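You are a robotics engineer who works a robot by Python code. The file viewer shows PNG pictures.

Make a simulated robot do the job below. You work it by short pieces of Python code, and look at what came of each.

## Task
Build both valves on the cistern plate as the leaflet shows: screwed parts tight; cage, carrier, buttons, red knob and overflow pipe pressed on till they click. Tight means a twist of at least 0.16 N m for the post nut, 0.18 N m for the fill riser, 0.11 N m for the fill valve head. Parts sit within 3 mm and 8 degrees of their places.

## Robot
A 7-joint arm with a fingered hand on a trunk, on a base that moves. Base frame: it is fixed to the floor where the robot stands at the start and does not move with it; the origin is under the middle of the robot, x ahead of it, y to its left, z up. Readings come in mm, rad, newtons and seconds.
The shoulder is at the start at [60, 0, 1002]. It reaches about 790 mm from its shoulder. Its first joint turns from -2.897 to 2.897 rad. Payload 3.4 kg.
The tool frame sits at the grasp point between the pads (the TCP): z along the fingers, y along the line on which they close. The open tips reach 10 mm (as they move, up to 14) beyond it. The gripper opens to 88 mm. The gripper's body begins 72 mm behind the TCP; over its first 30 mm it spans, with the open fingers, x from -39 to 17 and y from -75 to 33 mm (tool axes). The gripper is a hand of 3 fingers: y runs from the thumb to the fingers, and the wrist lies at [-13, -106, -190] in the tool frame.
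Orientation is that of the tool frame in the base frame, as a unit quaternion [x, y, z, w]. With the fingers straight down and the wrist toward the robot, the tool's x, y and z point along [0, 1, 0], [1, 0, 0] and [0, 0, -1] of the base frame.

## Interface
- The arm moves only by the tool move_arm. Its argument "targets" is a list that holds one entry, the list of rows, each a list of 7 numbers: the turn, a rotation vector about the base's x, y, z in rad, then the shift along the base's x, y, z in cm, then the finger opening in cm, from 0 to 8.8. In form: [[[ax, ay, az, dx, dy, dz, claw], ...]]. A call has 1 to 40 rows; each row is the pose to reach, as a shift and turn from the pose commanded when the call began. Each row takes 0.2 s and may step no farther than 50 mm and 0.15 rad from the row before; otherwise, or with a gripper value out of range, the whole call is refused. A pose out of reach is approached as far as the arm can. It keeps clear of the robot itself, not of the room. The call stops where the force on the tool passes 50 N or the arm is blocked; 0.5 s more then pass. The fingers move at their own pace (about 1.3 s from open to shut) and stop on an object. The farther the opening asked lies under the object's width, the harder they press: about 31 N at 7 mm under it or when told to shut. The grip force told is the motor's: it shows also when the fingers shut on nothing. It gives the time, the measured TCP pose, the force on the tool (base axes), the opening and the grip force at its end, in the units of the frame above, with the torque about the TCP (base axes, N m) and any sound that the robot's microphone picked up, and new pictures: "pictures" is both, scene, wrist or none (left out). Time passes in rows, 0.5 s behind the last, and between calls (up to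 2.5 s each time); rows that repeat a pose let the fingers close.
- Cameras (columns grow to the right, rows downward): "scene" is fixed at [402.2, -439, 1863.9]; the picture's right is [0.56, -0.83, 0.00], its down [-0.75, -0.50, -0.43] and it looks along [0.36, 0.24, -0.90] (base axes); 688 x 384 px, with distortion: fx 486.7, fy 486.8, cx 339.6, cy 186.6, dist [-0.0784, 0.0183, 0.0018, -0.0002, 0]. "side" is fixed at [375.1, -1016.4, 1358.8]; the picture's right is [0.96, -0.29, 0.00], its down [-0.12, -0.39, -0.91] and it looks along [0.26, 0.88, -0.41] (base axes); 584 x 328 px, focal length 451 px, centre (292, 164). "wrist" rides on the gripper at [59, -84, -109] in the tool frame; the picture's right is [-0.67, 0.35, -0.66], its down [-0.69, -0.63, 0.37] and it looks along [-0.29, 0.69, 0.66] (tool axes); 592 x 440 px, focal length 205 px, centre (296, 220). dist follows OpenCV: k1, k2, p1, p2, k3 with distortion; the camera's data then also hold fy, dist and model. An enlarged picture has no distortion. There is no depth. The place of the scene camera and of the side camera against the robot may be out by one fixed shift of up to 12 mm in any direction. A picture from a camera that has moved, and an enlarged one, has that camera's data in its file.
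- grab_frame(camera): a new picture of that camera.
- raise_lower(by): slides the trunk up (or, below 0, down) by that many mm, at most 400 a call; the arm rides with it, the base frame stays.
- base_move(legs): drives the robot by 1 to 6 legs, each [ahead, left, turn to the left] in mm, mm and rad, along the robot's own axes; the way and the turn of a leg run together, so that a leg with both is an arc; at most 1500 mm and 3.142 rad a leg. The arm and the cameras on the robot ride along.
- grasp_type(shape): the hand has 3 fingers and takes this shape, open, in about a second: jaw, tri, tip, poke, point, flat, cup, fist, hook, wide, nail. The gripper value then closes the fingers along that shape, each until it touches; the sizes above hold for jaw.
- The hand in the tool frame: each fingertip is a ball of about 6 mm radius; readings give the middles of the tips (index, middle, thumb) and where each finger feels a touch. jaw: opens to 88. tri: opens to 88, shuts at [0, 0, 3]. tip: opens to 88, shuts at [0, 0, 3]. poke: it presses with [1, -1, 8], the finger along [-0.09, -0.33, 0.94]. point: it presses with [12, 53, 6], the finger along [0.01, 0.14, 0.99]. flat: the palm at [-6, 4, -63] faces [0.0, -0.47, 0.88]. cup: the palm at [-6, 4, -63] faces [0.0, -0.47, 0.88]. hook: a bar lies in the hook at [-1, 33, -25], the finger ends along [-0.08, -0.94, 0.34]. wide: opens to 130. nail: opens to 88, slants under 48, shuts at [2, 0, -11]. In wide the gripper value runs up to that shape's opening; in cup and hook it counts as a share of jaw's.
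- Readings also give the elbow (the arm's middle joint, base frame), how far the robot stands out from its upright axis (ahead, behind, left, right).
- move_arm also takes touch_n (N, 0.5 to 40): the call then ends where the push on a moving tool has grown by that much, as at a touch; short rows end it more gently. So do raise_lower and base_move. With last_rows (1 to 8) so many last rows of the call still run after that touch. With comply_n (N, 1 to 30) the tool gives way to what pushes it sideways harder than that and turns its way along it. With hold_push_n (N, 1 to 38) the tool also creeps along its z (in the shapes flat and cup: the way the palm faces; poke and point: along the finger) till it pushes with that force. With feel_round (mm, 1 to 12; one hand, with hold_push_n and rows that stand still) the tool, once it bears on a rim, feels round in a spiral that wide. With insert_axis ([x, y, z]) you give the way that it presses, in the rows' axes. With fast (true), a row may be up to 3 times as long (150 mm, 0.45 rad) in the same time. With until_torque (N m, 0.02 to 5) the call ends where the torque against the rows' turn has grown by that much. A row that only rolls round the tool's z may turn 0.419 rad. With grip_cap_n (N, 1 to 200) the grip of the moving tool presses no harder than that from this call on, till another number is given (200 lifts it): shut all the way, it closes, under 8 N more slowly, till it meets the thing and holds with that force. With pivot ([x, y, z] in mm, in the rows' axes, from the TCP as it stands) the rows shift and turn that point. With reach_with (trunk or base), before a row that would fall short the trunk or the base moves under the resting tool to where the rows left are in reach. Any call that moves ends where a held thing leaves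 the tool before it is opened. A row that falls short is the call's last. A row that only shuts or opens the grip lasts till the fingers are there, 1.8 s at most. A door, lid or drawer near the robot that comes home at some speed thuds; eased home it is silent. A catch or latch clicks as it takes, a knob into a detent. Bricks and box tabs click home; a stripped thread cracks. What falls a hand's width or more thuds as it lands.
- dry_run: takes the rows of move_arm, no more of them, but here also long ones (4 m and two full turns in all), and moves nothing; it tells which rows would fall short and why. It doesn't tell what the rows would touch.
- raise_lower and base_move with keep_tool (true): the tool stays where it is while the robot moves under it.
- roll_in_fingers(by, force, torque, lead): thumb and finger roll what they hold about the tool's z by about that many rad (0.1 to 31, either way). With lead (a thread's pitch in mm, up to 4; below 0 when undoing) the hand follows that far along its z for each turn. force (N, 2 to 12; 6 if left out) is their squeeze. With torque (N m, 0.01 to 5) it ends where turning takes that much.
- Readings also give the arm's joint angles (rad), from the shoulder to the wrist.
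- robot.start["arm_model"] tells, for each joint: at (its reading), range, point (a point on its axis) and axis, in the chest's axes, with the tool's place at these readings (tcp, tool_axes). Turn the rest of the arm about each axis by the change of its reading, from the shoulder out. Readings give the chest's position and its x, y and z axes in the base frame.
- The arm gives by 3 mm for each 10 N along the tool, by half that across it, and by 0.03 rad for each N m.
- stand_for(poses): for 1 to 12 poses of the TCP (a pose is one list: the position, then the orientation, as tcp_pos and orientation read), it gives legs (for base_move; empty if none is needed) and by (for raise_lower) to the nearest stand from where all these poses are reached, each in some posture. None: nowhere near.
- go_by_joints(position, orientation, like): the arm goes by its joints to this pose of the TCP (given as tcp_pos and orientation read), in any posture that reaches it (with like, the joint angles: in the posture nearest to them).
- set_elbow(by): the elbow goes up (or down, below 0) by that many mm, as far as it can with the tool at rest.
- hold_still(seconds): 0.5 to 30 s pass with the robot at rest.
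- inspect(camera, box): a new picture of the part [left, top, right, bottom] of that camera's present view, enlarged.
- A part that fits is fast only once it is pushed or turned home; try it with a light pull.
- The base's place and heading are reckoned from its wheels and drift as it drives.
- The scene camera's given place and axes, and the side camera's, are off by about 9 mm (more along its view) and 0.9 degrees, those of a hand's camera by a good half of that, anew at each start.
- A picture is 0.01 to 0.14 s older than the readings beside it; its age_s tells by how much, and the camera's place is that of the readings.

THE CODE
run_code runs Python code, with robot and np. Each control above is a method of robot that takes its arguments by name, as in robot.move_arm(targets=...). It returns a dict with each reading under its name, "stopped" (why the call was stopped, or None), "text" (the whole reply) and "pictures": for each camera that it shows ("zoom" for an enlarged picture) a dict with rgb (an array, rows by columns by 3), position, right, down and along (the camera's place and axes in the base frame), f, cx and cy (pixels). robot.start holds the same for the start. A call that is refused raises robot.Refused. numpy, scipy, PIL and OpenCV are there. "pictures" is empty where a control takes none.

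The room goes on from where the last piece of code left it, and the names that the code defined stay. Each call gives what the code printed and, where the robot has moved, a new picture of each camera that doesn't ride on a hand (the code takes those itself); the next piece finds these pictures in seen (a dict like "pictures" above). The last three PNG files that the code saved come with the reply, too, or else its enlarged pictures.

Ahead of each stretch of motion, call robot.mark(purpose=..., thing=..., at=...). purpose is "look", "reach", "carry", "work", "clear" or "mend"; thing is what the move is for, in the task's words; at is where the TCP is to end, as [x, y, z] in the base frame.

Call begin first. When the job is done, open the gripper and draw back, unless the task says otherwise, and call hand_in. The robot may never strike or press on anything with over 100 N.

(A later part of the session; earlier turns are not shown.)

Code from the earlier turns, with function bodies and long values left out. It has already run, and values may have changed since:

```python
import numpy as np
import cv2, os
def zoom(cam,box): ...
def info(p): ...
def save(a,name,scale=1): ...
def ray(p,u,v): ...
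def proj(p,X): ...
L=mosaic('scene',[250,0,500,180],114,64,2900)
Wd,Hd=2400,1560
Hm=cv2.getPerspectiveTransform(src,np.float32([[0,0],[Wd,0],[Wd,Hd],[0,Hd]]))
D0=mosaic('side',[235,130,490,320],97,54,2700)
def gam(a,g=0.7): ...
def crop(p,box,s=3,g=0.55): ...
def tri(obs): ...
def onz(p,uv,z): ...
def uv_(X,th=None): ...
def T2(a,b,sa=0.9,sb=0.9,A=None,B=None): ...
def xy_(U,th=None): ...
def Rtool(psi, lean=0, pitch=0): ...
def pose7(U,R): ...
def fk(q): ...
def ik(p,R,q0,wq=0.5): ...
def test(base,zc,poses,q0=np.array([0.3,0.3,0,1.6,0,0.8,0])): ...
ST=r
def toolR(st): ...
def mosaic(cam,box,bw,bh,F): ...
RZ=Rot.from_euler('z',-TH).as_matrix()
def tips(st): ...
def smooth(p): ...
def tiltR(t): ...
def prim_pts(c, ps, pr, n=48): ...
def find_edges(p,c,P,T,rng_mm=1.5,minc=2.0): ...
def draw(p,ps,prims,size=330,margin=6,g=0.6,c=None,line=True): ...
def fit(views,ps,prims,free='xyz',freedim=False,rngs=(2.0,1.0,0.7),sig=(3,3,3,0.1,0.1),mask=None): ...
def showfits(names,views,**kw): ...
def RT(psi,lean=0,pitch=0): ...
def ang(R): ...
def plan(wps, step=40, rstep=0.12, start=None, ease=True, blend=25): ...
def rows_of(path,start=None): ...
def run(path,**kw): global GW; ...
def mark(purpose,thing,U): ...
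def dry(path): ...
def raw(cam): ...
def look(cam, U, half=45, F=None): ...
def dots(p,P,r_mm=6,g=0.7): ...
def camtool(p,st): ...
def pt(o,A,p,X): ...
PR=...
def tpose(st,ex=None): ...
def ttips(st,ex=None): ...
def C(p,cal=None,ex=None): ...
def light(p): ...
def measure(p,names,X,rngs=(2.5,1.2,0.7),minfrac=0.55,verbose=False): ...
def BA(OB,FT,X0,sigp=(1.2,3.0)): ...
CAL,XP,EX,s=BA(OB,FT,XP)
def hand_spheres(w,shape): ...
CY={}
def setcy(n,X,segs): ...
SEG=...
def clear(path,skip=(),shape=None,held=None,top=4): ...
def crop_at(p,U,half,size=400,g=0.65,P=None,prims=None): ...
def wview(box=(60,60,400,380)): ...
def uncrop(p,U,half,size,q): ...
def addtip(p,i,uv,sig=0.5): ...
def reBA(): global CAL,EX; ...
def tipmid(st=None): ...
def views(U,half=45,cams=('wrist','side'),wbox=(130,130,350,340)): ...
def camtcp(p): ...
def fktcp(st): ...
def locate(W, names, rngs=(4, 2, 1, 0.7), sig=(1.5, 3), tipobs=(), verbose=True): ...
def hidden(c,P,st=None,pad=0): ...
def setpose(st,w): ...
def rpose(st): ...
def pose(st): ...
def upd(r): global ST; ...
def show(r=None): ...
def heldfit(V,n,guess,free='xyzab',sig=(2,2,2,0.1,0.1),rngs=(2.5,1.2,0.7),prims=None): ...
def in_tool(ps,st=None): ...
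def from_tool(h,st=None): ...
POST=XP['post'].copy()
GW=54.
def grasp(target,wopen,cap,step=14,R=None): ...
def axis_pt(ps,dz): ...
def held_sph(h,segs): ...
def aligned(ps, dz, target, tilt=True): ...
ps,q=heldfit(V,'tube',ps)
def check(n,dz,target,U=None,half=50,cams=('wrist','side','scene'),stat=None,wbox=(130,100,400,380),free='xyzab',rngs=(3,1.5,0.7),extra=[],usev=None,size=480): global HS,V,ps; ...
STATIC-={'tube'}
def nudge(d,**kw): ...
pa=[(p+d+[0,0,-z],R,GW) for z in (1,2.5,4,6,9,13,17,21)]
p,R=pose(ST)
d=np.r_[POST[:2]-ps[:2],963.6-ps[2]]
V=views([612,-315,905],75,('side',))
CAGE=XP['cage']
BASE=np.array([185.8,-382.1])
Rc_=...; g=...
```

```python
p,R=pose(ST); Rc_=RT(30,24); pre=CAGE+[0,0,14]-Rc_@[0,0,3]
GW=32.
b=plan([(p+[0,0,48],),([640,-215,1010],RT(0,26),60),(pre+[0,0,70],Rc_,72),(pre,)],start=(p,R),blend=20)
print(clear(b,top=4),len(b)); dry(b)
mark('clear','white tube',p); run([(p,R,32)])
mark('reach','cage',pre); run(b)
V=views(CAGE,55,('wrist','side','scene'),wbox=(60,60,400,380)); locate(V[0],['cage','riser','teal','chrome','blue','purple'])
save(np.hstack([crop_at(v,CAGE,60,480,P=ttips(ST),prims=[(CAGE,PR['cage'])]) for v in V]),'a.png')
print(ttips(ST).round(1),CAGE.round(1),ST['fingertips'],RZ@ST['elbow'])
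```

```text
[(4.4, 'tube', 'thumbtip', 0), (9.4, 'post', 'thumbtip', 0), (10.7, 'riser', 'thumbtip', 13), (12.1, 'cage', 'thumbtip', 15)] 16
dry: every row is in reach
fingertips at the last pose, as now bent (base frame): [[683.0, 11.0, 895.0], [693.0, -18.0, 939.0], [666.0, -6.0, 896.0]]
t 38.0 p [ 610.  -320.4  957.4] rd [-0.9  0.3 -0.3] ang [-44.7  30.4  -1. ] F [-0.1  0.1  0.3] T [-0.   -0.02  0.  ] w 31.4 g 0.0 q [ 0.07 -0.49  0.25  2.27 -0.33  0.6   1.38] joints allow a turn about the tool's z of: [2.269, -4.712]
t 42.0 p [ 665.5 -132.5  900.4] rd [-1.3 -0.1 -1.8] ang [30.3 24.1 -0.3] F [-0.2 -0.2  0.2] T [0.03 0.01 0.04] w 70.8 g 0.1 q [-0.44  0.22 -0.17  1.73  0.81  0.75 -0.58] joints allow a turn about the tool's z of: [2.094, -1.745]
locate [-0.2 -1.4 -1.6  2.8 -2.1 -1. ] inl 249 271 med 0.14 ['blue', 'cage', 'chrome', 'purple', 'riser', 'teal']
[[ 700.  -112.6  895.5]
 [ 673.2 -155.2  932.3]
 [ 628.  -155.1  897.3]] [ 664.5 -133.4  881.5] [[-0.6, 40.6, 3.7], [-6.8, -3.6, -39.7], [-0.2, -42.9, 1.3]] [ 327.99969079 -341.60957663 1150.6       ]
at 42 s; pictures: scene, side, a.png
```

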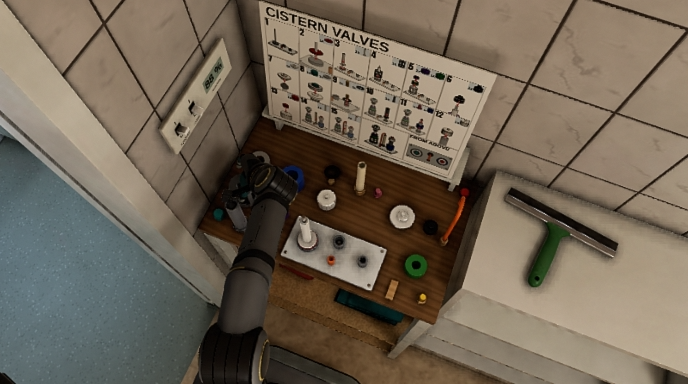

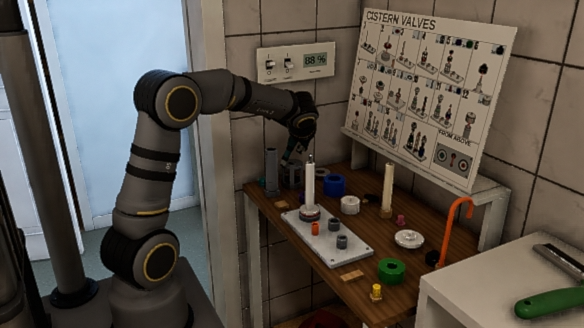

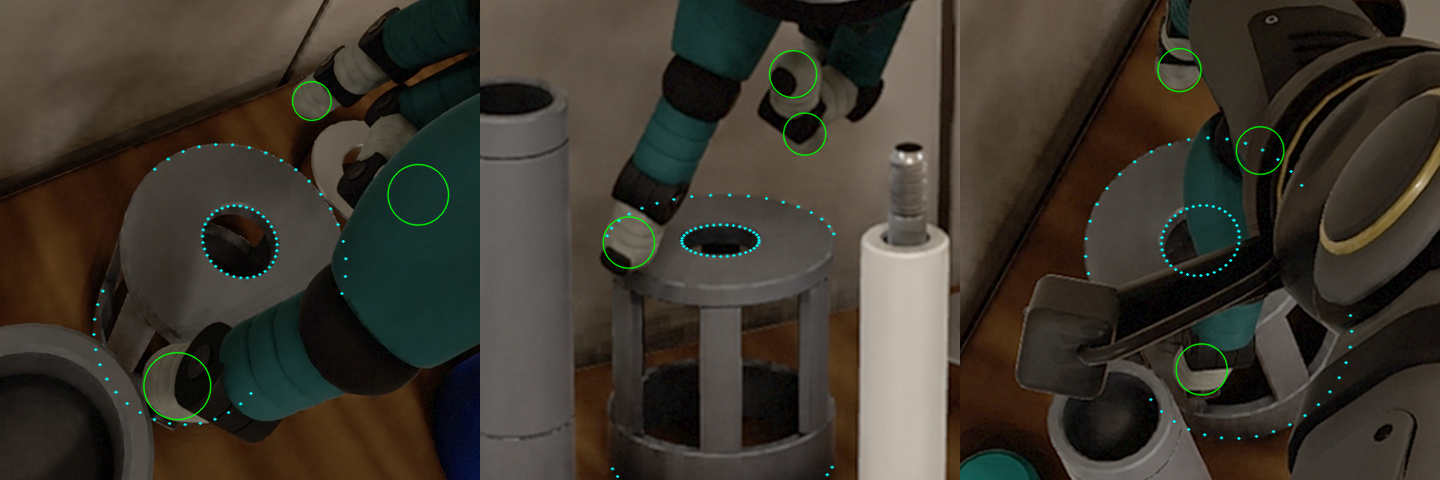

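```python
grasp(CAGE+[0,0,-1.9],68,15,step=12); print(ST['fingertips'])
STATIC-={'cage'}; HS=in_tool(np.r_[CAGE,0,0])
check('cage',0,CAGE,U=CAGE+[0,0,-20],half=60,wbox=(60,60,400,380),stat=['riser','teal','chrome','blue','purple'],size=420); print(HS)
```

```text
shift [  0.5   0.5 -16.8]
t 44.3 p [ 665.7 -132.7  882.5] rd [-1.   0.2 -0.3] ang [30.3 24.1 -0.2] F [ 0.2 -0.  -0. ] T [-0.03 -0.    0.04] w 49.8 g 14.5 q [-0.43  0.24 -0.16  1.76  0.85  0.71 -0.63] touch: [[0.5, 26.9, 2.3], -, [-1.0, -29.3, 1.6]] joints allow a turn about the tool's z of: [2.094, -1.92]
[[0.1, 30.1, 3.5], [-7.3, -2.9, -42.9], [-0.5, -33.0, 1.9]]
locate [-0.3 -0.3 -1.2  3.1 -3.  -2. ] inl 137 156 med 0.12 ['blue', 'chrome', 'purple', 'riser', 'teal']
held [ 664.194 -132.854  881.563    0.005   -0.001] (0.15, 159, 193) target-point [ 0.26 -0.52 -0.06]
(array([ 0.74158812, -0.93487516,  0.09117699]), array([ 0.4059116 ,  0.01094276, -0.91384683]))
at 44 s; pictures: scene, side, a.png
```

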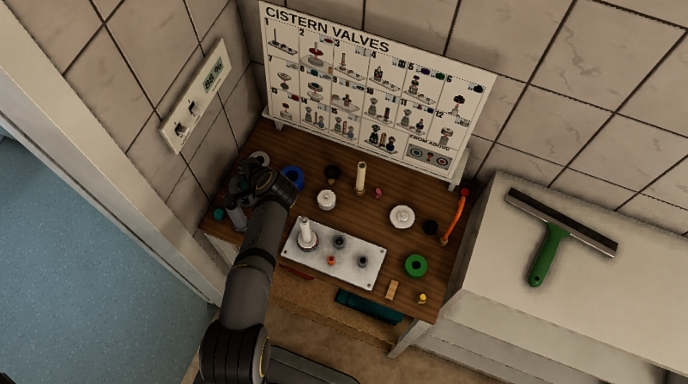

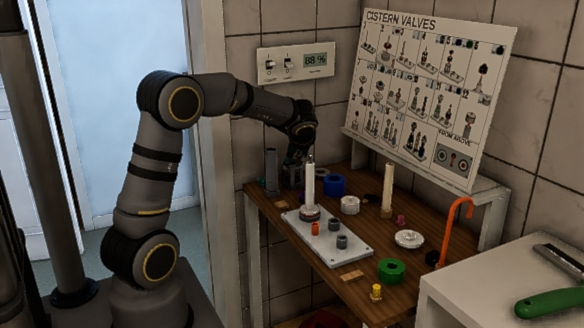

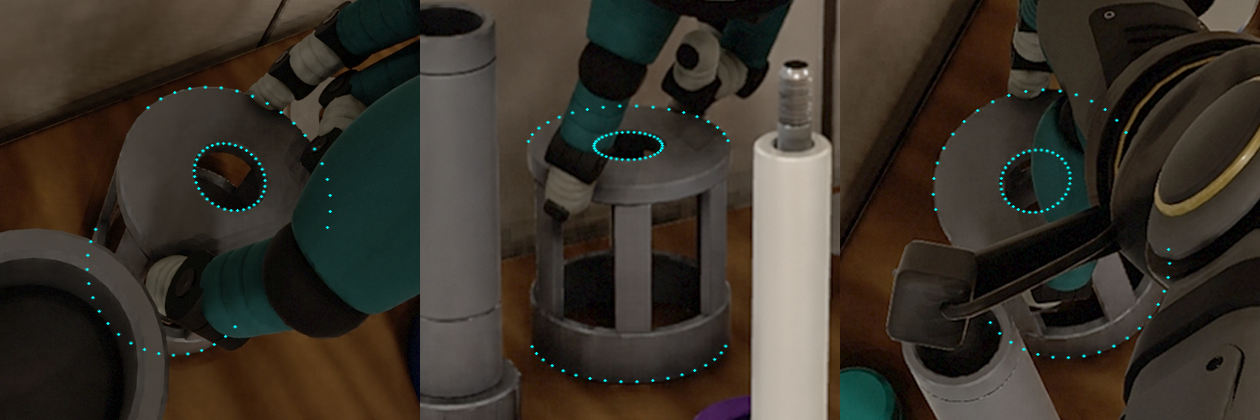

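```python
RL=np.clip(cv2.warpPerspective(L['rgb'],Hm,(Wd,Hd),flags=cv2.INTER_CUBIC)*1.4,0,255).astype(np.uint8)
a=cv2.resize(RL[330:610,1600:1980],None,fx=2,fy=2,interpolation=cv2.INTER_CUBIC); b=cv2.resize(RL[1240:1520,1270:1720],None,fx=2,fy=2,interpolation=cv2.INTER_CUBIC)
save(np.hstack([a,b]),'a.png')
c=C(D0); print(np.degrees(np.arctan2(*(c['position']-CAGE)[1::-1]))%360)
```

```text
242.24662570624173
at 44 s; pictures: a.png
```

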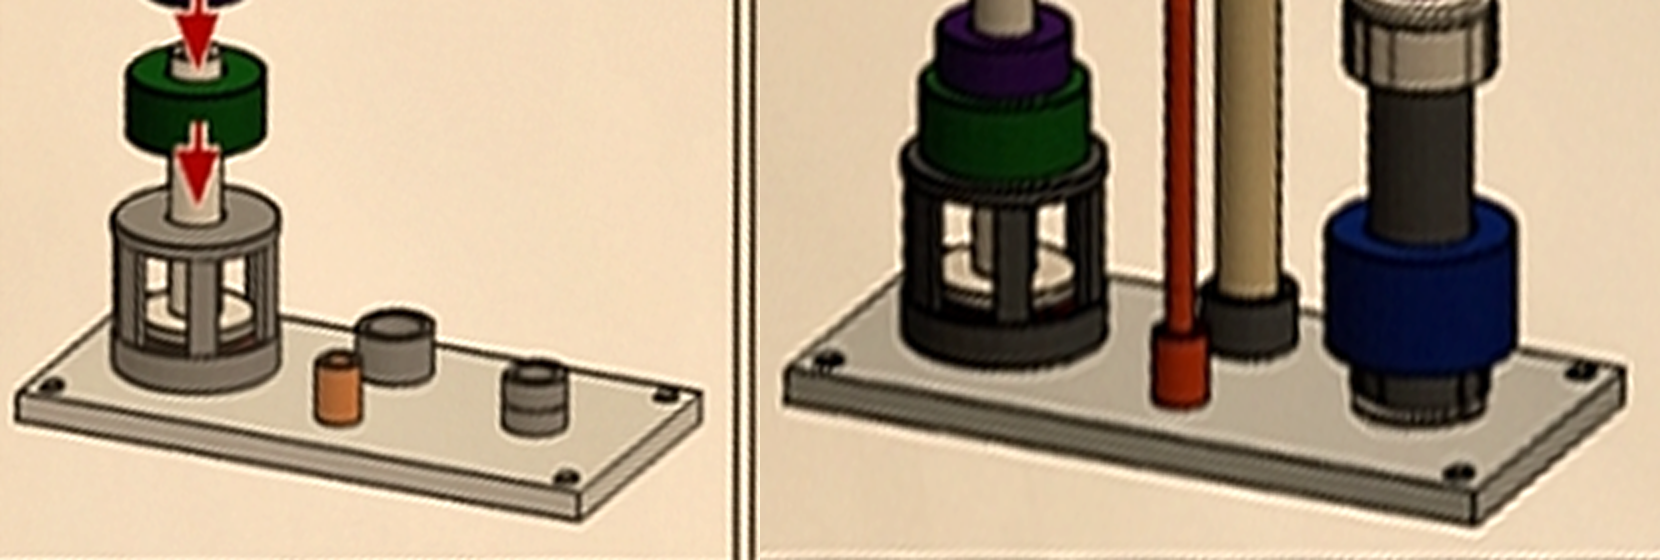

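```python
def place_pose(R,target,dz=0,h=None):
    # TCP pose (camera-derived frame) that puts the held part's axis point dz at target with tool orientation R
    h=h or HS; return np.array(target)-R@(h[0]+h[1]*dz)
del CY['cage']
p,R=pose(ST); R2=RT(-2,24); top=np.r_[POST[:2],0]
e1=place_pose(R2,top+[0,0,1062]); e2=place_pose(R2,top+[0,0,976])
pa=plan([(p+[3,0,60],),([662,-170,1030],RT(22,24)),(e1+[12,25,8],R2),(e1,),(e2+[0,0,50],),(e2,)],blend=18,step=36)
print(clear(pa[1:-4],held=held_sph(HS,[(29,-61,0)]),top=4),len(pa))
print([ (q[0]-e1).round(0).tolist() for q in pa[-8:]])
```

```text
[(17.6, 'table', 'held', 0), (20.5, 'post', 'held', 8), (23.4, 'riser', 'held', 3), (35.0, 'teal', 'held', 0)] 14
[[33.0, 95.0, -15.0], [24.0, 65.0, -5.0], [15.0, 36.0, 4.0], [4.0, 9.0, 1.0], [0.0, 0.0, -24.0], [0.0, 0.0, -57.0], [0.0, 0.0, -78.0], [0.0, 0.0, -86.0]]
at 44 s; pictures: none, as the robot has not moved
```

```python
mark('carry','cage',e2); run(pa)
PR['tubetop']=[('c',0,8.8,'far'),('s',-50,-3,9)]
check('cage',0,np.r_[POST[:2],968],U=np.r_[POST[:2],950],half=60,wbox=(60,60,400,380),size=460,extra=['tube']); 
t_,q=heldfit(V[1:2],'tube',np.r_[XP['tube'],0,0],free='xyz',prims=[('s',-95,-62,9),('s',-35,-8,9)]); print(t_,q)
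```

```text
t 47.7 p [ 611.1 -313.6  977. ] rd [-0.4 -1.1 -0.4] ang [-2.2 23.9  0.2] F [0.6 0.8 0.4] T [-0.02 -0.01 -0.02] w 48.4 g 15.4 q [-0.38 -0.36 -0.37  2.06  0.26  0.75  0.04] touch: [[-0.1, 27.5, 2.8], -, [-0.6, -29.2, 1.7]] joints allow a turn about the tool's z of: [2.094, -2.618]
locate [-0.7 -1.3 -0.4 -2.7 -1.   0.5] inl 837 967 med 0.16 ['blue', 'chrome', 'head', 'over', 'post', 'purple', 'riser', 'sockO', 'sockR', 'stub', 'teal']
held [ 609.825 -313.734  976.616    0.016   -0.005] (0.22, 134, 196) target-point [ 2.62 -0.85 -8.62]
[ 612.13189466 -313.95047071  963.10000116    0.            0.        ] (0.15, 49, 51)
at 48 s; pictures: scene, side, a.png
```

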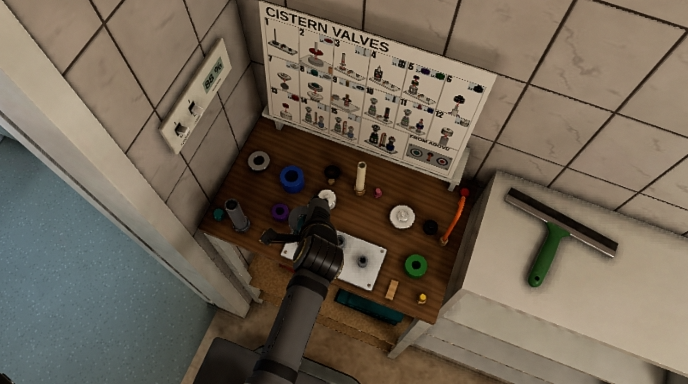

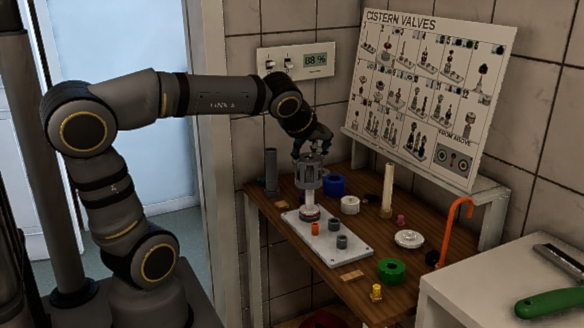

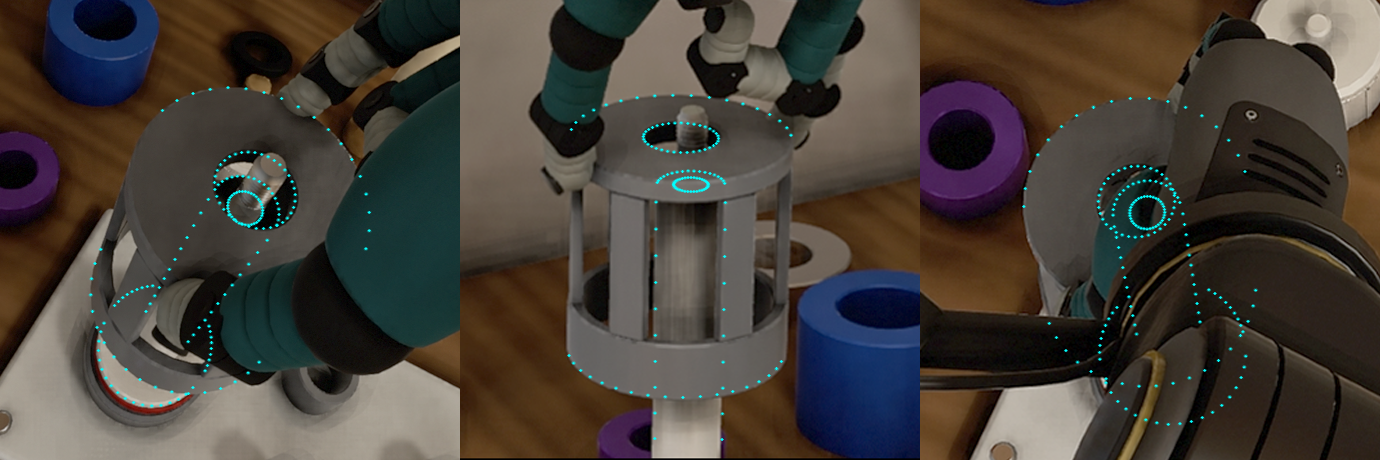

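```python
e,Re=aligned(ps,0,np.r_[POST[:2]+[-0.1,0.2],973])
pa=[(e,Re,GW)]+[(e+[0,0,-z],Re,GW) for z in (2,4,6,8,11,15,20)]
run(pa,touch_n=3)
check('cage',0,np.r_[POST[:2],953],U=np.r_[POST[:2],930],half=60,wbox=(60,60,400,380),size=400,extra=['tube'],cams=('wrist','side'))
```

```text
t 49.2 p [ 614.1 -317.3  971.7] rd [-0.3  0.3 -2.2] ang [-1.7 23.7 -1. ] F [-0.9  0.4  1. ] T [0.03 0.04 0.06] w 48.6 g 14.6 q [-0.39 -0.36 -0.39  2.08  0.28  0.71  0.01] touch: [[1.0, 26.6, 3.6], -, [-0.1, -28.6, 1.5]] joints allow a turn about the tool's z of: [2.269, -2.443] stopped in row 5: the force on the tool changed by as much as was asked; the commanded pose now lies on the row's line, as far along as the tool got
locate [ 0.3  0.2 -2.1  0.2 -1.3 -0.7] inl 795 925 med 0.17 ['blue', 'chrome', 'head', 'over', 'post', 'purple', 'riser', 'sockO', 'sockR', 'stub', 'teal']
held [ 613.922 -316.09   969.859   -0.005   -0.006] (0.2, 111, 157) target-point [ -1.48   1.5  -16.86]
at 49 s; pictures: scene, side, a.png
```

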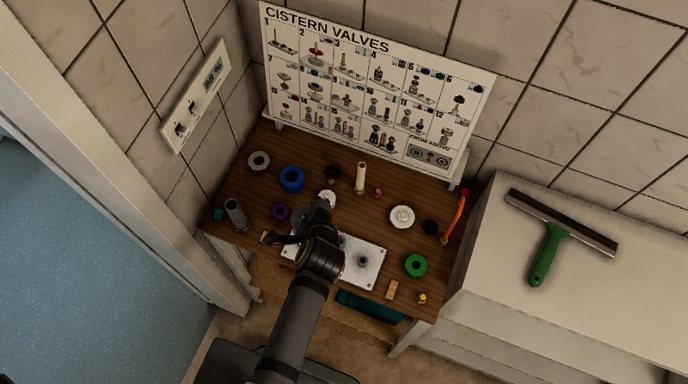

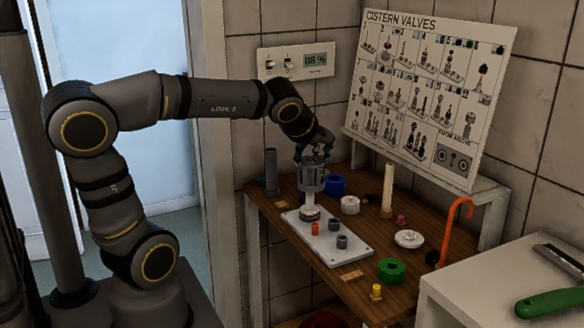

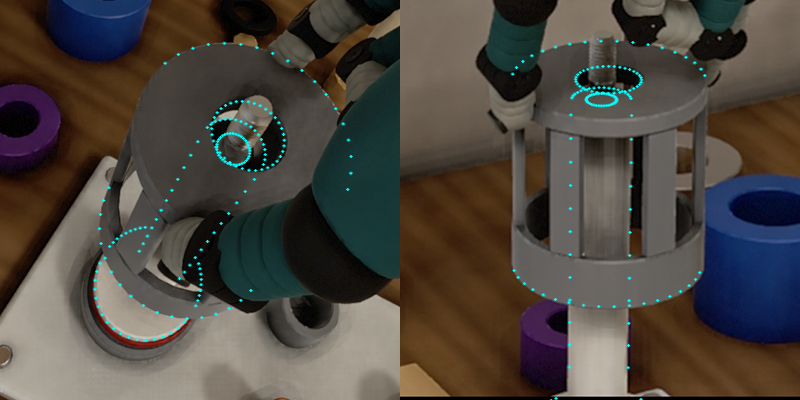

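```python
CMD=[]
def run(path,**kw):
    global GW
    rows=rows_of(path); st0=ST; r=robot.move_arm(targets=[rows],**kw); GW=path[-1][2]; upd(r); CMD.append((st0,rows,kw,r)); r.pop('pictures',None)
    r['asked']=path[-1][0]; print('   miss',(pose(r)[0]-path[-1][0]).round(1)); return r
def rel(ds,R=None):
    p,R0_=pose(ST); return [(p+np.array(d,float),R if R is not None else R0_,GW) for d in ds]
run(rel([(-0.8,0.8,0),(-1.6,1.6,0),(-1.7,1.7,-0.7),(-1.7,1.7,-2),(-1.7,1.7,-4),(-1.7,1.7,-8),(-1.7,1.7,-14)]),touch_n=3)
check('cage',0,np.r_[POST[:2],953],U=np.r_[POST[:2],930],half=60,wbox=(60,60,400,380),size=400,extra=['tube'],cams=('wrist','side'))
```

```text
t 51.2 p [ 612.9 -314.7  954.7] rd [-1.4  0.8  0.1] ang [-1.8 23.7 -0.9] F [-0.6 -0.5 -0.4] T [-0.   -0.01 -0.03] w 48.4 g 14.9 q [-0.4  -0.36 -0.39  2.13  0.29  0.67  0.  ] touch: [[0.7, 26.8, 2.7], -, [-0.7, -27.7, 2.4]] joints allow a turn about the tool's z of: [2.443, -1.047]
   miss [ 0.5  1.  -3.1]
locate [-0.4  0.6  0.8  0.1 -1.9  0.4] inl 806 924 med 0.15 ['blue', 'chrome', 'head', 'over', 'post', 'purple', 'riser', 'sockO', 'sockR', 'stub', 'teal']
held [ 612.081 -313.082  955.392   -0.004    0.002] (0.19, 111, 156) target-point [ 0.36 -1.51 -2.39]
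at 51 s; pictures: scene, side, a.png
```

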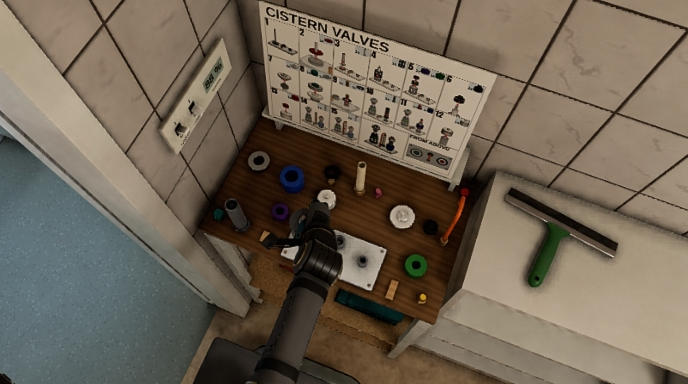

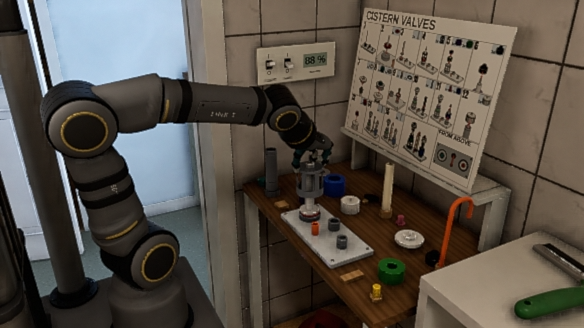

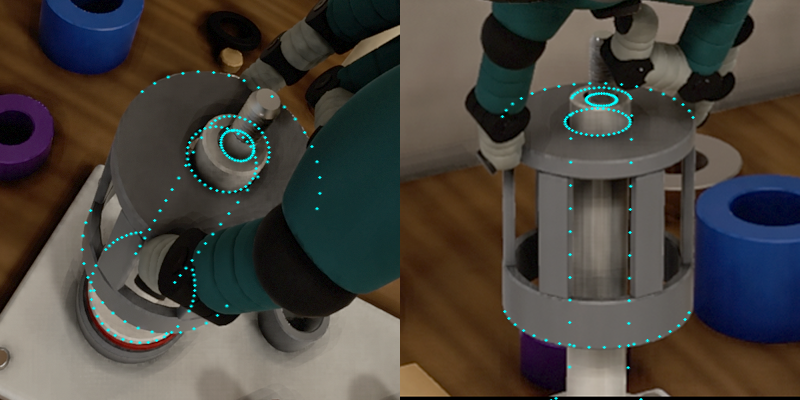

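```python
p,R=pose(ST); run(plan([(p+[0.3,-0.8,909.5-ps[2]],)],step=16))
check('cage',-61,np.r_[POST[:2],845.1],U=np.r_[POST[:2],875],half=55,wbox=(60,60,400,380),size=460,extra=['post'],cams=('wrist','side'))
```

```text
t 52.5 p [ 612.4 -315.3  909.5] rd [ 1.3 -0.3  0.3] ang [-1.6 23.7 -1. ] F [0.  0.6 0.7] T [ 0.04 -0.01 -0.04] w 48.4 g 15.2 q [-0.44 -0.33 -0.46  2.25  0.37  0.52 -0.12] touch: [[0.5, 27.2, 2.2], -, [0.2, -28.1, 1.3]] joints allow a turn about the tool's z of: [2.967, -3.491]
   miss [-0.9  0.1  0.7]
locate [ 0.5 -0.2 -0.3 -0.5 -1.3 -1.9] inl 680 771 med 0.15 ['blue', 'chrome', 'head', 'over', 'post', 'purple', 'riser', 'sockR', 'stub', 'teal']
held [ 612.802 -314.294  908.987    0.005    0.001] (0.22, 91, 135) target-point [-0.07 -0.24 -2.89]
at 53 s; pictures: scene, side, a.png
```

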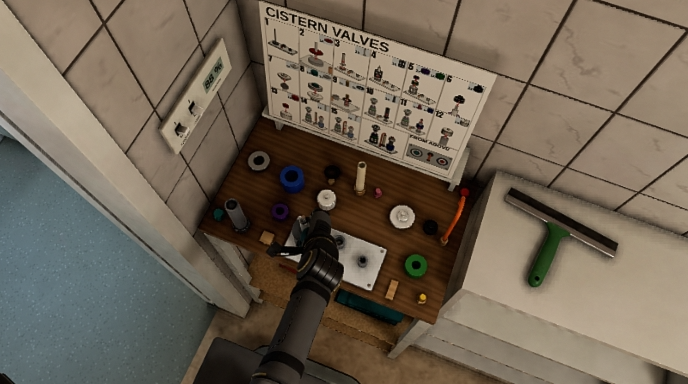

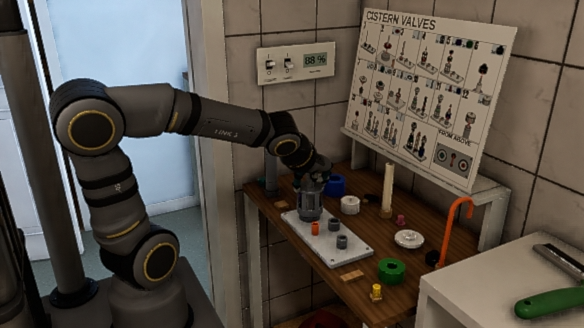

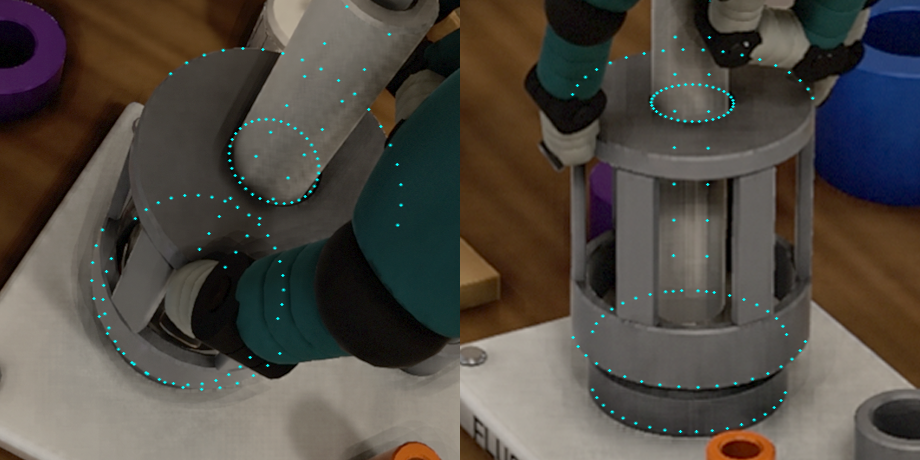

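```python
mark('work','cage',pose(ST)[0]+[0,0,-15])
run(rel([(0,0,-z) for z in (2,4,6,8,10,12,14,16,18)]),touch_n=7,grip_cap_n=22)
check('cage',-61,np.r_[POST[:2],833.3],U=np.r_[POST[:2],865],half=50,wbox=(60,60,400,380),size=460,cams=('wrist','side'),rngs=(4,2,1,0.7))
```

```text
t 54.8 p [ 612.9 -316.6  892.8] rd [-0.8  1.9  0.9] ang [-1.7 23.7 -0.9] F [-2.2 -1.3  4.6] T [-0.02  0.13  0.02] w 45.5 g 22.4 q [-0.48 -0.31 -0.5   2.28  0.42  0.48 -0.18] touch: [[1.5, 27.1, 2.6], -, [-0.1, -27.8, 3.0]] joints allow a turn about the tool's z of: [3.142, -3.491] heard: snap
   miss [ 0.5 -1.2  1.4]
locate [-0.3  1.   0.6  1.  -1.2 -0.1] inl 595 689 med 0.14 ['blue', 'chrome', 'head', 'over', 'post', 'purple', 'riser', 'sockR', 'stub']
held [ 612.696 -314.357  893.7      0.014    0.009] (0.18, 98, 140) target-point [0.61 0.34 0.59]
at 55 s; pictures: scene, side, a.png
```

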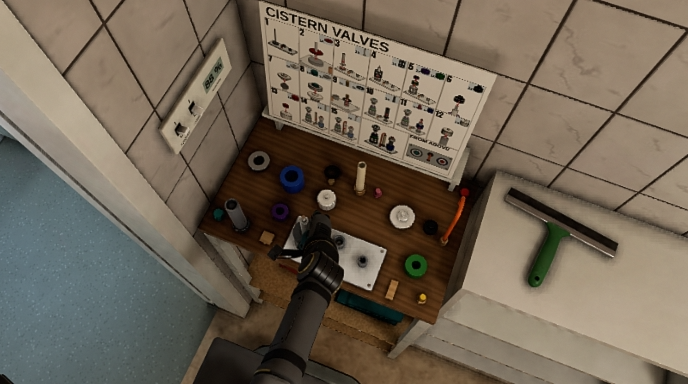

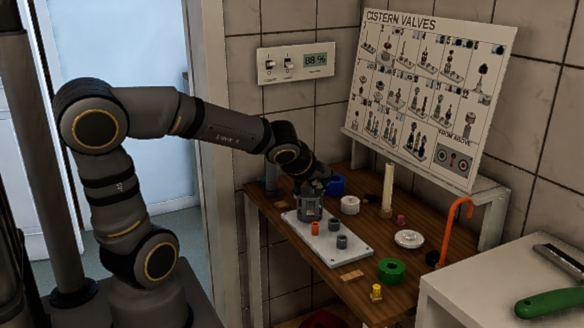

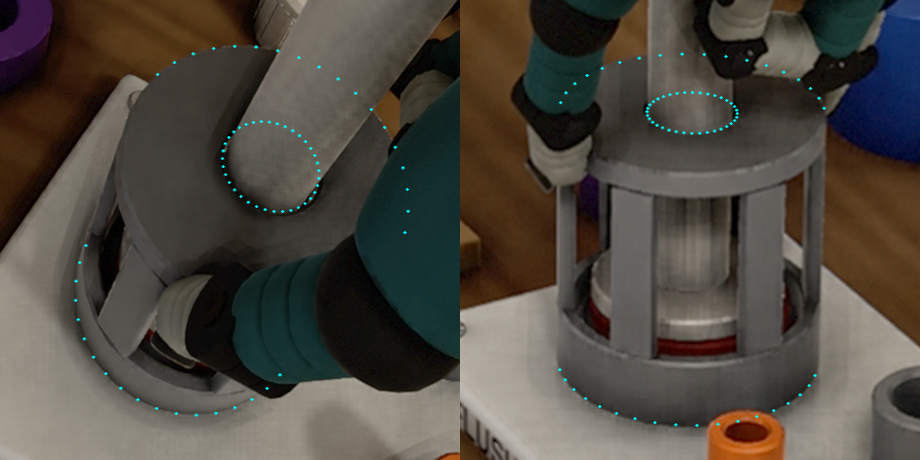

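```python
run(rel([(0,0,1.5),(0,0,2.8),(0,0,3.8),(0,0,3.8),(0,0,3.8)]))
check('cage',-61,np.r_[POST[:2],833.3],U=np.r_[POST[:2],865],half=50,size=360,cams=('side',),free='z')
```

```text
t 55.9 p [ 613.9 -315.5  895.6] rd [-1.3 -0.1 -1.5] ang [-1.7 23.6 -0.8] F [-2.  -1.4 -4.2] T [ 0.01  0.06 -0.01] w 44.2 g 22.7 q [-0.47 -0.31 -0.49  2.28  0.41  0.49 -0.17] touch: [[1.4, 27.1, 3.0], -, [0.2, -28.0, 1.7]] joints allow a turn about the tool's z of: [3.142, -3.491]
   miss [ 1.   1.1 -1. ]
held [ 613.986 -314.281  893.967    0.017    0.011] (0.67, 23, 69) target-point [-0.49  0.38  0.32]
at 56 s; pictures: scene, side, a.png
```

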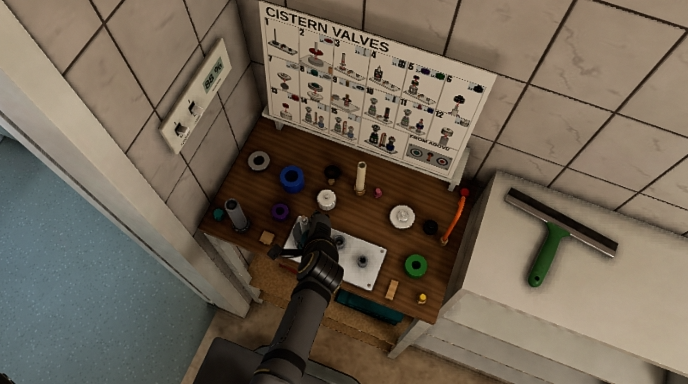

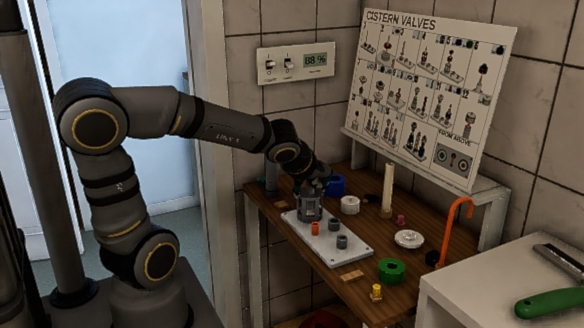

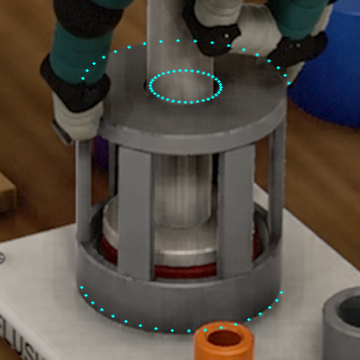

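```python
XP['cage']=np.r_[POST[:2],894]; setcy('cage',XP['cage'],SEG['cage'])
def approach(n,R,wopen,via,release=None,prev=None,above=13,depth=0,X=None,stat=None,half=50,cams=('wrist','side'),name=None,go=True,skip=(),minclear=3):
    global GW,V
    X=XP[n] if X is None else X; p,R_=pose(ST); pre=X[:3]+[0,0,above]-R@[0,0,3]; gw=GW
    if release: GW=release
    b=plan(list(via)+[(pre,R,wopen)],start=(p,R_),blend=20); cl=clear(b,top=4,skip=skip); print(cl,len(b)); GW=gw
    if not go or cl[0][0]<minclear: print('NOT MOVED'); return
    if release: mark('clear',prev,p); run([(p,R_,release)])
    mark('reach',name or n,pre); run(b)
    V=views(X[:3],half,cams,wbox=(60,60,400,380)); locate(V[0],stat or STATIC)
    save(np.hstack([crop_at(v,X[:3],half,420,P=ttips(ST),prims=[(X,PR[n])]) for v in V]),'a.png'); print('tips',ttips(ST)[[0,2]].round(1).tolist(),'part',X.round(1))
p,R=pose(ST); Rg=RT(-8,24)
print(clear([(XP['green']+[0,0,-8]-Rg@[0,0,3],Rg,60)],top=4))
approach('green',Rg,62,[(p+[0,-12,16],),(p+[3,-70,24],),([640,-520,895],Rg)],release=68,prev='cage',name='green float')
```

```text
[(5.5, 'green', 'thumbtip', 0), (10.7, 'table', 'thumbtip', 0), (26.9, 'yellow', 'thumb', 0), (30.3, 'unit', 'palm', 0)]
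[(3.0, 'cage', 'thumbtip', 0), (11.4, 'green', 'thumbtip', 8), (11.4, 'tube', 'mid', 0), (16.4, 'post', 'mid', 0)] 9
t 58.2 p [ 613.2 -313.4  896. ] rd [-1.7 -1.7 -0.9] ang [-1.5 23.7 -1. ] F [ 0.  -0.6 -0.5] T [-0.03  0.02  0.  ] w 68.3 g 0.0 q [-0.47 -0.32 -0.49  2.28  0.41  0.48 -0.17] joints allow a turn about the tool's z of: [3.142, -3.491]
   miss [-0.7  2.   0.5]
t 60.5 p [ 645.1 -557.2  860.8] rd [-1.2  0.4 -1.1] ang [-8.1 24.1  0.2] F [-0.8 -0.1 -1.1] T [-0.02 -0.03  0.01] w 59.6 g 0.0 q [-0.16  0.39 -1.04  1.85  1.22  1.11 -1.12] joints allow a turn about the tool's z of: [2.443, -1.745]
   miss [-0.3 -1.4 -0.8]
locate [-1.6  0.3 -0.8 -0.6 -0.3 -1.5] inl 520 597 med 0.13 ['carrier', 'green', 'head', 'nut', 'over', 'pink', 'sockO', 'stub', 'yellow']
tips [[678.2, -560.1, 856.5], [608.2, -550.9, 857.3]] part [ 645.6 -554.6  845.9]
at 60 s; pictures: scene, side, a.png
```

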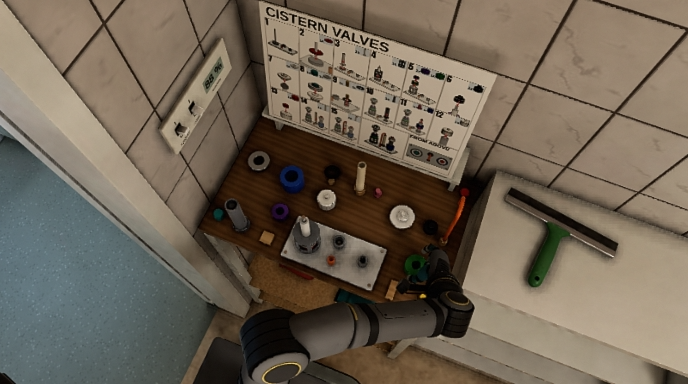

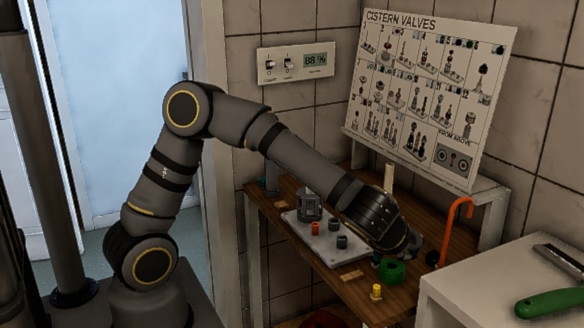

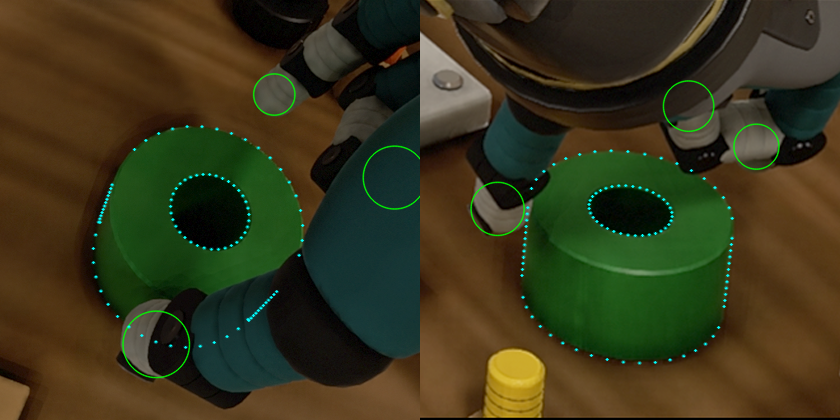

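```python
def pick(n,depth,wopen,cap,X=None,stat=None,half=45,cams=('wrist','side'),free='xyzab'):
    global HS
    X=XP[n] if X is None else X
    grasp(X[:3]+[0,0,-depth],wopen,cap,step=12); STATIC.discard(n); CY.pop(n,None)
    HS=in_tool(np.r_[X,0,0][:5]); check(n,0,X[:3],U=X[:3]+[0,0,-8],half=half,wbox=(60,60,400,380),stat=stat,cams=cams,size=360,free=free); print('in tool',HS[0].round(1),HS[1].round(3),ST['fingertips'])
def carry(n,wps,name=None,segs=None,skip=('table',),minclear=3,step=38,nlast=3):
    pa=plan(wps,blend=18,step=step); cl=clear(pa[:len(pa)-nlast],held=held_sph(HS,segs or SEG[n]),top=4,skip=skip); print(cl,len(pa),clear(pa,top=2,skip=skip))
    if cl[0][0]<minclear: print('NOT MOVED'); return False
    mark('carry',name or n,pa[-1][0]); run(pa); return True
pick('green',6.5,60,12)
p,R=pose(ST); R2=RT(-15,24); e=place_pose(R2,top+[0,0,994.5])
if ST['grasp_force']>5 and carry('green',[(p+[0,3,50],),([625,-420,1010],R2),(e+[0,-25,32],),(e+[0,0,28],),(e,)],'green float'):
    check('green',-26,XP['tube'],U=top+[0,0,975],half=45,wbox=(60,60,400,380),size=420,extra=['tube'])
```

```text
shift [  2.4   0.9 -17.5]
t 63.2 p [ 647.9 -558.   844.8] rd [-0.1  0.4  0.2] ang [-8.2 23.9  0. ] F [ 0.1 -0.1  0.2] T [-0.03  0.01  0.01] w 40.2 g 11.7 q [-0.13  0.43 -1.01  1.86  1.26  1.09 -1.16] touch: [[0.3, 23.7, 2.4], -, [-1.4, -24.1, 1.3]] joints allow a turn about the tool's z of: [2.443, -1.745]
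   miss [ 0.4 -1.7  1.4]
locate [-1.4  0.6 -0.9  2.8  2.  -0.4] inl 386 445 med 0.12 ['carrier', 'head', 'nut', 'over', 'pink', 'stub', 'yellow']
held [ 646.995 -555.191  845.51     0.003    0.012] (0.13, 128, 151) target-point [-1.42  0.56  0.41]
in tool [ 2.7  0.1 -0.6] [ 0.418 -0.002 -0.908] [[-1.7, 25.8, 2.9], [-6.7, -3.3, -46.5], [0.0, -28.4, 2.0]]
[(18.5, 'post', 'held', 8), (32.8, 'unit', 'palm', 0), (35.2, 'tube', 'held', 8), (36.4, 'yellow', 'held', 0)] 12 [(-0.0, 'post', 'thumbtip', 11), (19.8, 'tube', 'thumbtip', 11)]
t 66.1 p [ 611.  -316.   991.5] rd [-0.8 -0.1 -1.6] ang [-15.  24.   0.] F [0.2 0.1 0.5] T [ 0.    0.01 -0.01] w 40.2 g 12.1 q [-0.34 -0.42 -0.25  2.07  0.01  0.73  0.48] touch: [[-0.1, 23.0, 3.2], -, [-1.9, -24.5, 2.1]] joints allow a turn about the tool's z of: [2.094, -2.967]
   miss [-0.8  0.7 -1.4]
locate [-0.3 -0.4 -1.  -0.6 -0.2 -1.1] inl 788 954 med 0.16 ['blue', 'chrome', 'head', 'over', 'pink', 'post', 'purple', 'riser', 'sockO', 'sockR', 'stub', 'teal']
held [ 611.168 -313.859  992.786    0.011    0.012] (0.22, 177, 238) target-point [ 1.57 -0.43 -3.69]
at 66 s; pictures: scene, side, a.png
```

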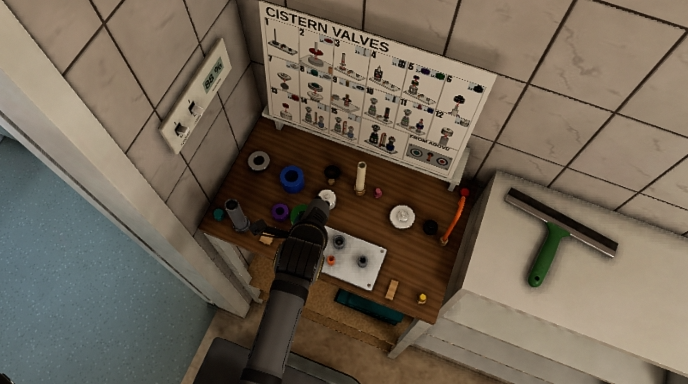

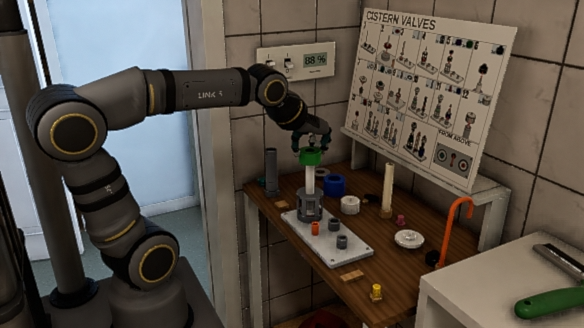

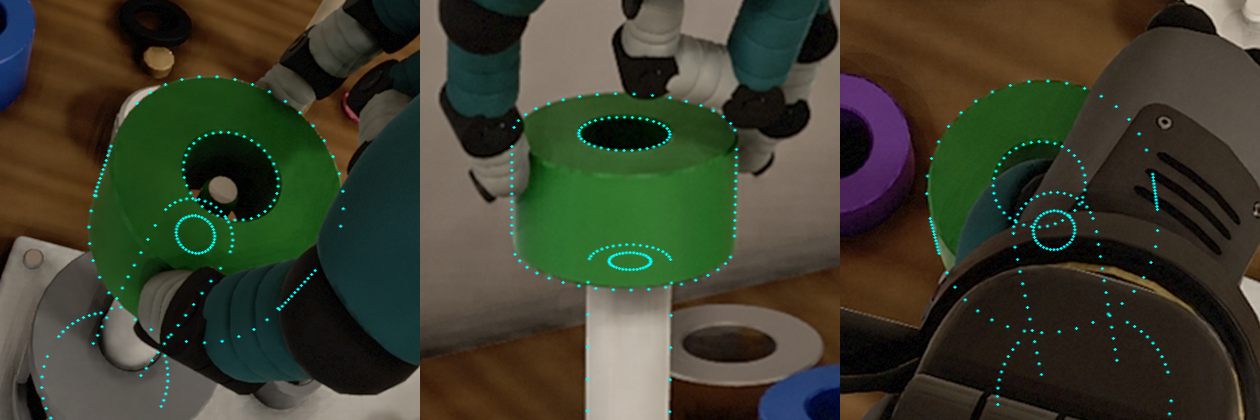

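```python
_clear=clear
def clear(path,skip=(),shape=None,held=None,top=4):
    global GW
    gw=GW
    if GW==0: GW=ST['width']+4
    out=_clear([(p,R,w_ if w_>0 else ST['width']+4) for p,R,w_ in path],skip,shape,held,top); GW=gw; return out
d=np.array([1.1,0.0,0])
run(rel([d+[0,0,-z] for z in (1,2.5,4,6,9,13,17)]),touch_n=3)
check('green',-26,XP['tube'],U=top+[0,0,965],half=45,wbox=(60,60,400,380),size=360,extra=['tube'],cams=('wrist','side'))
```

```text
t 67.8 p [ 612.2 -314.5  985.9] rd [-0.6 -0.2  0.5] ang [-15.  24.   0.] F [-0.2 -0.1  0.3] T [0.02 0.01 0.04] w 40.2 g 11.8 q [-0.34 -0.41 -0.24  2.08  0.01  0.71  0.48] touch: [[0.0, 23.1, 3.5], -, [-1.1, -23.4, 1.7]] joints allow a turn about the tool's z of: [2.094, -2.967] stopped in row 6: the force on the tool changed by as much as was asked; the commanded pose now lies on the row's line, as far along as the tool got
   miss [ 0.2  1.6 11.5]
locate [-0.2 -0.5  0.4 -1.5 -1.1 -0.4] inl 802 948 med 0.16 ['blue', 'chrome', 'head', 'over', 'pink', 'post', 'purple', 'riser', 'sockO', 'sockR', 'stub', 'teal']
held [ 612.605 -312.277  988.689    0.024    0.041] (0.23, 149, 196) target-point [ 0.47 -1.24  0.38]
at 75 s; pictures: scene, side, a.png
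```

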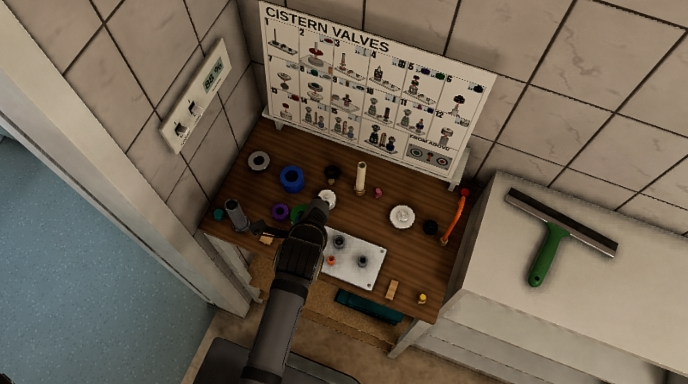

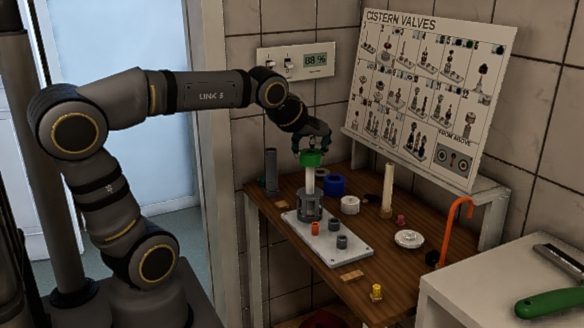

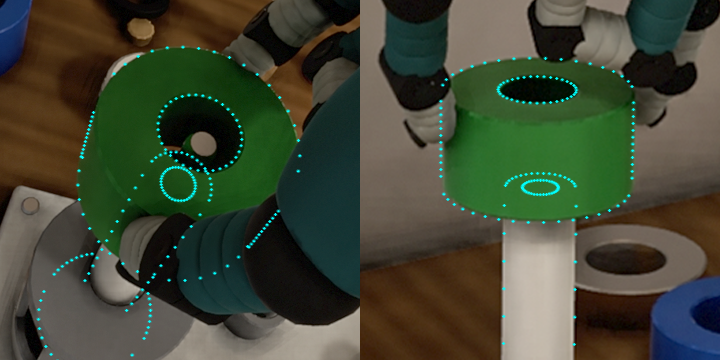

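```python
d=np.array([-0.1,-1.9,0])
run(rel([d/2,d]+[d+[0,0,-z] for z in (0.7,2,4,7,11,15)]),touch_n=3.5)
check('green',-26,XP['tube'],U=top+[0,0,965],half=45,wbox=(60,60,400,380),size=360,extra=['tube'],cams=('wrist','side'))
```

```text
t 77.3 p [ 612.2 -316.3  972. ] rd [-0.6 -1.2 -0.3] ang [-15.  24.   0.] F [-0.7 -0.4 -0.6] T [-0.01  0.    0.01] w 39.6 g 12.1 q [-0.34 -0.41 -0.26  2.13  0.02  0.67  0.46] touch: [[0.1, 22.6, 3.4], -, [-0.4, -23.4, 2.3]] joints allow a turn about the tool's z of: [2.269, -3.142]
   miss [0.1 0.1 1. ]
locate [-0.4 -0.9 -0.9 -0.7 -0.3  0.1] inl 795 919 med 0.15 ['blue', 'chrome', 'head', 'over', 'pink', 'post', 'purple', 'riser', 'sockO', 'sockR', 'stub']
held [ 612.468 -314.558  973.356    0.01     0.013] (0.19, 141, 185) target-point [ 0.24  0.3  15.74]
at 79 s; pictures: scene, side, a.png
```

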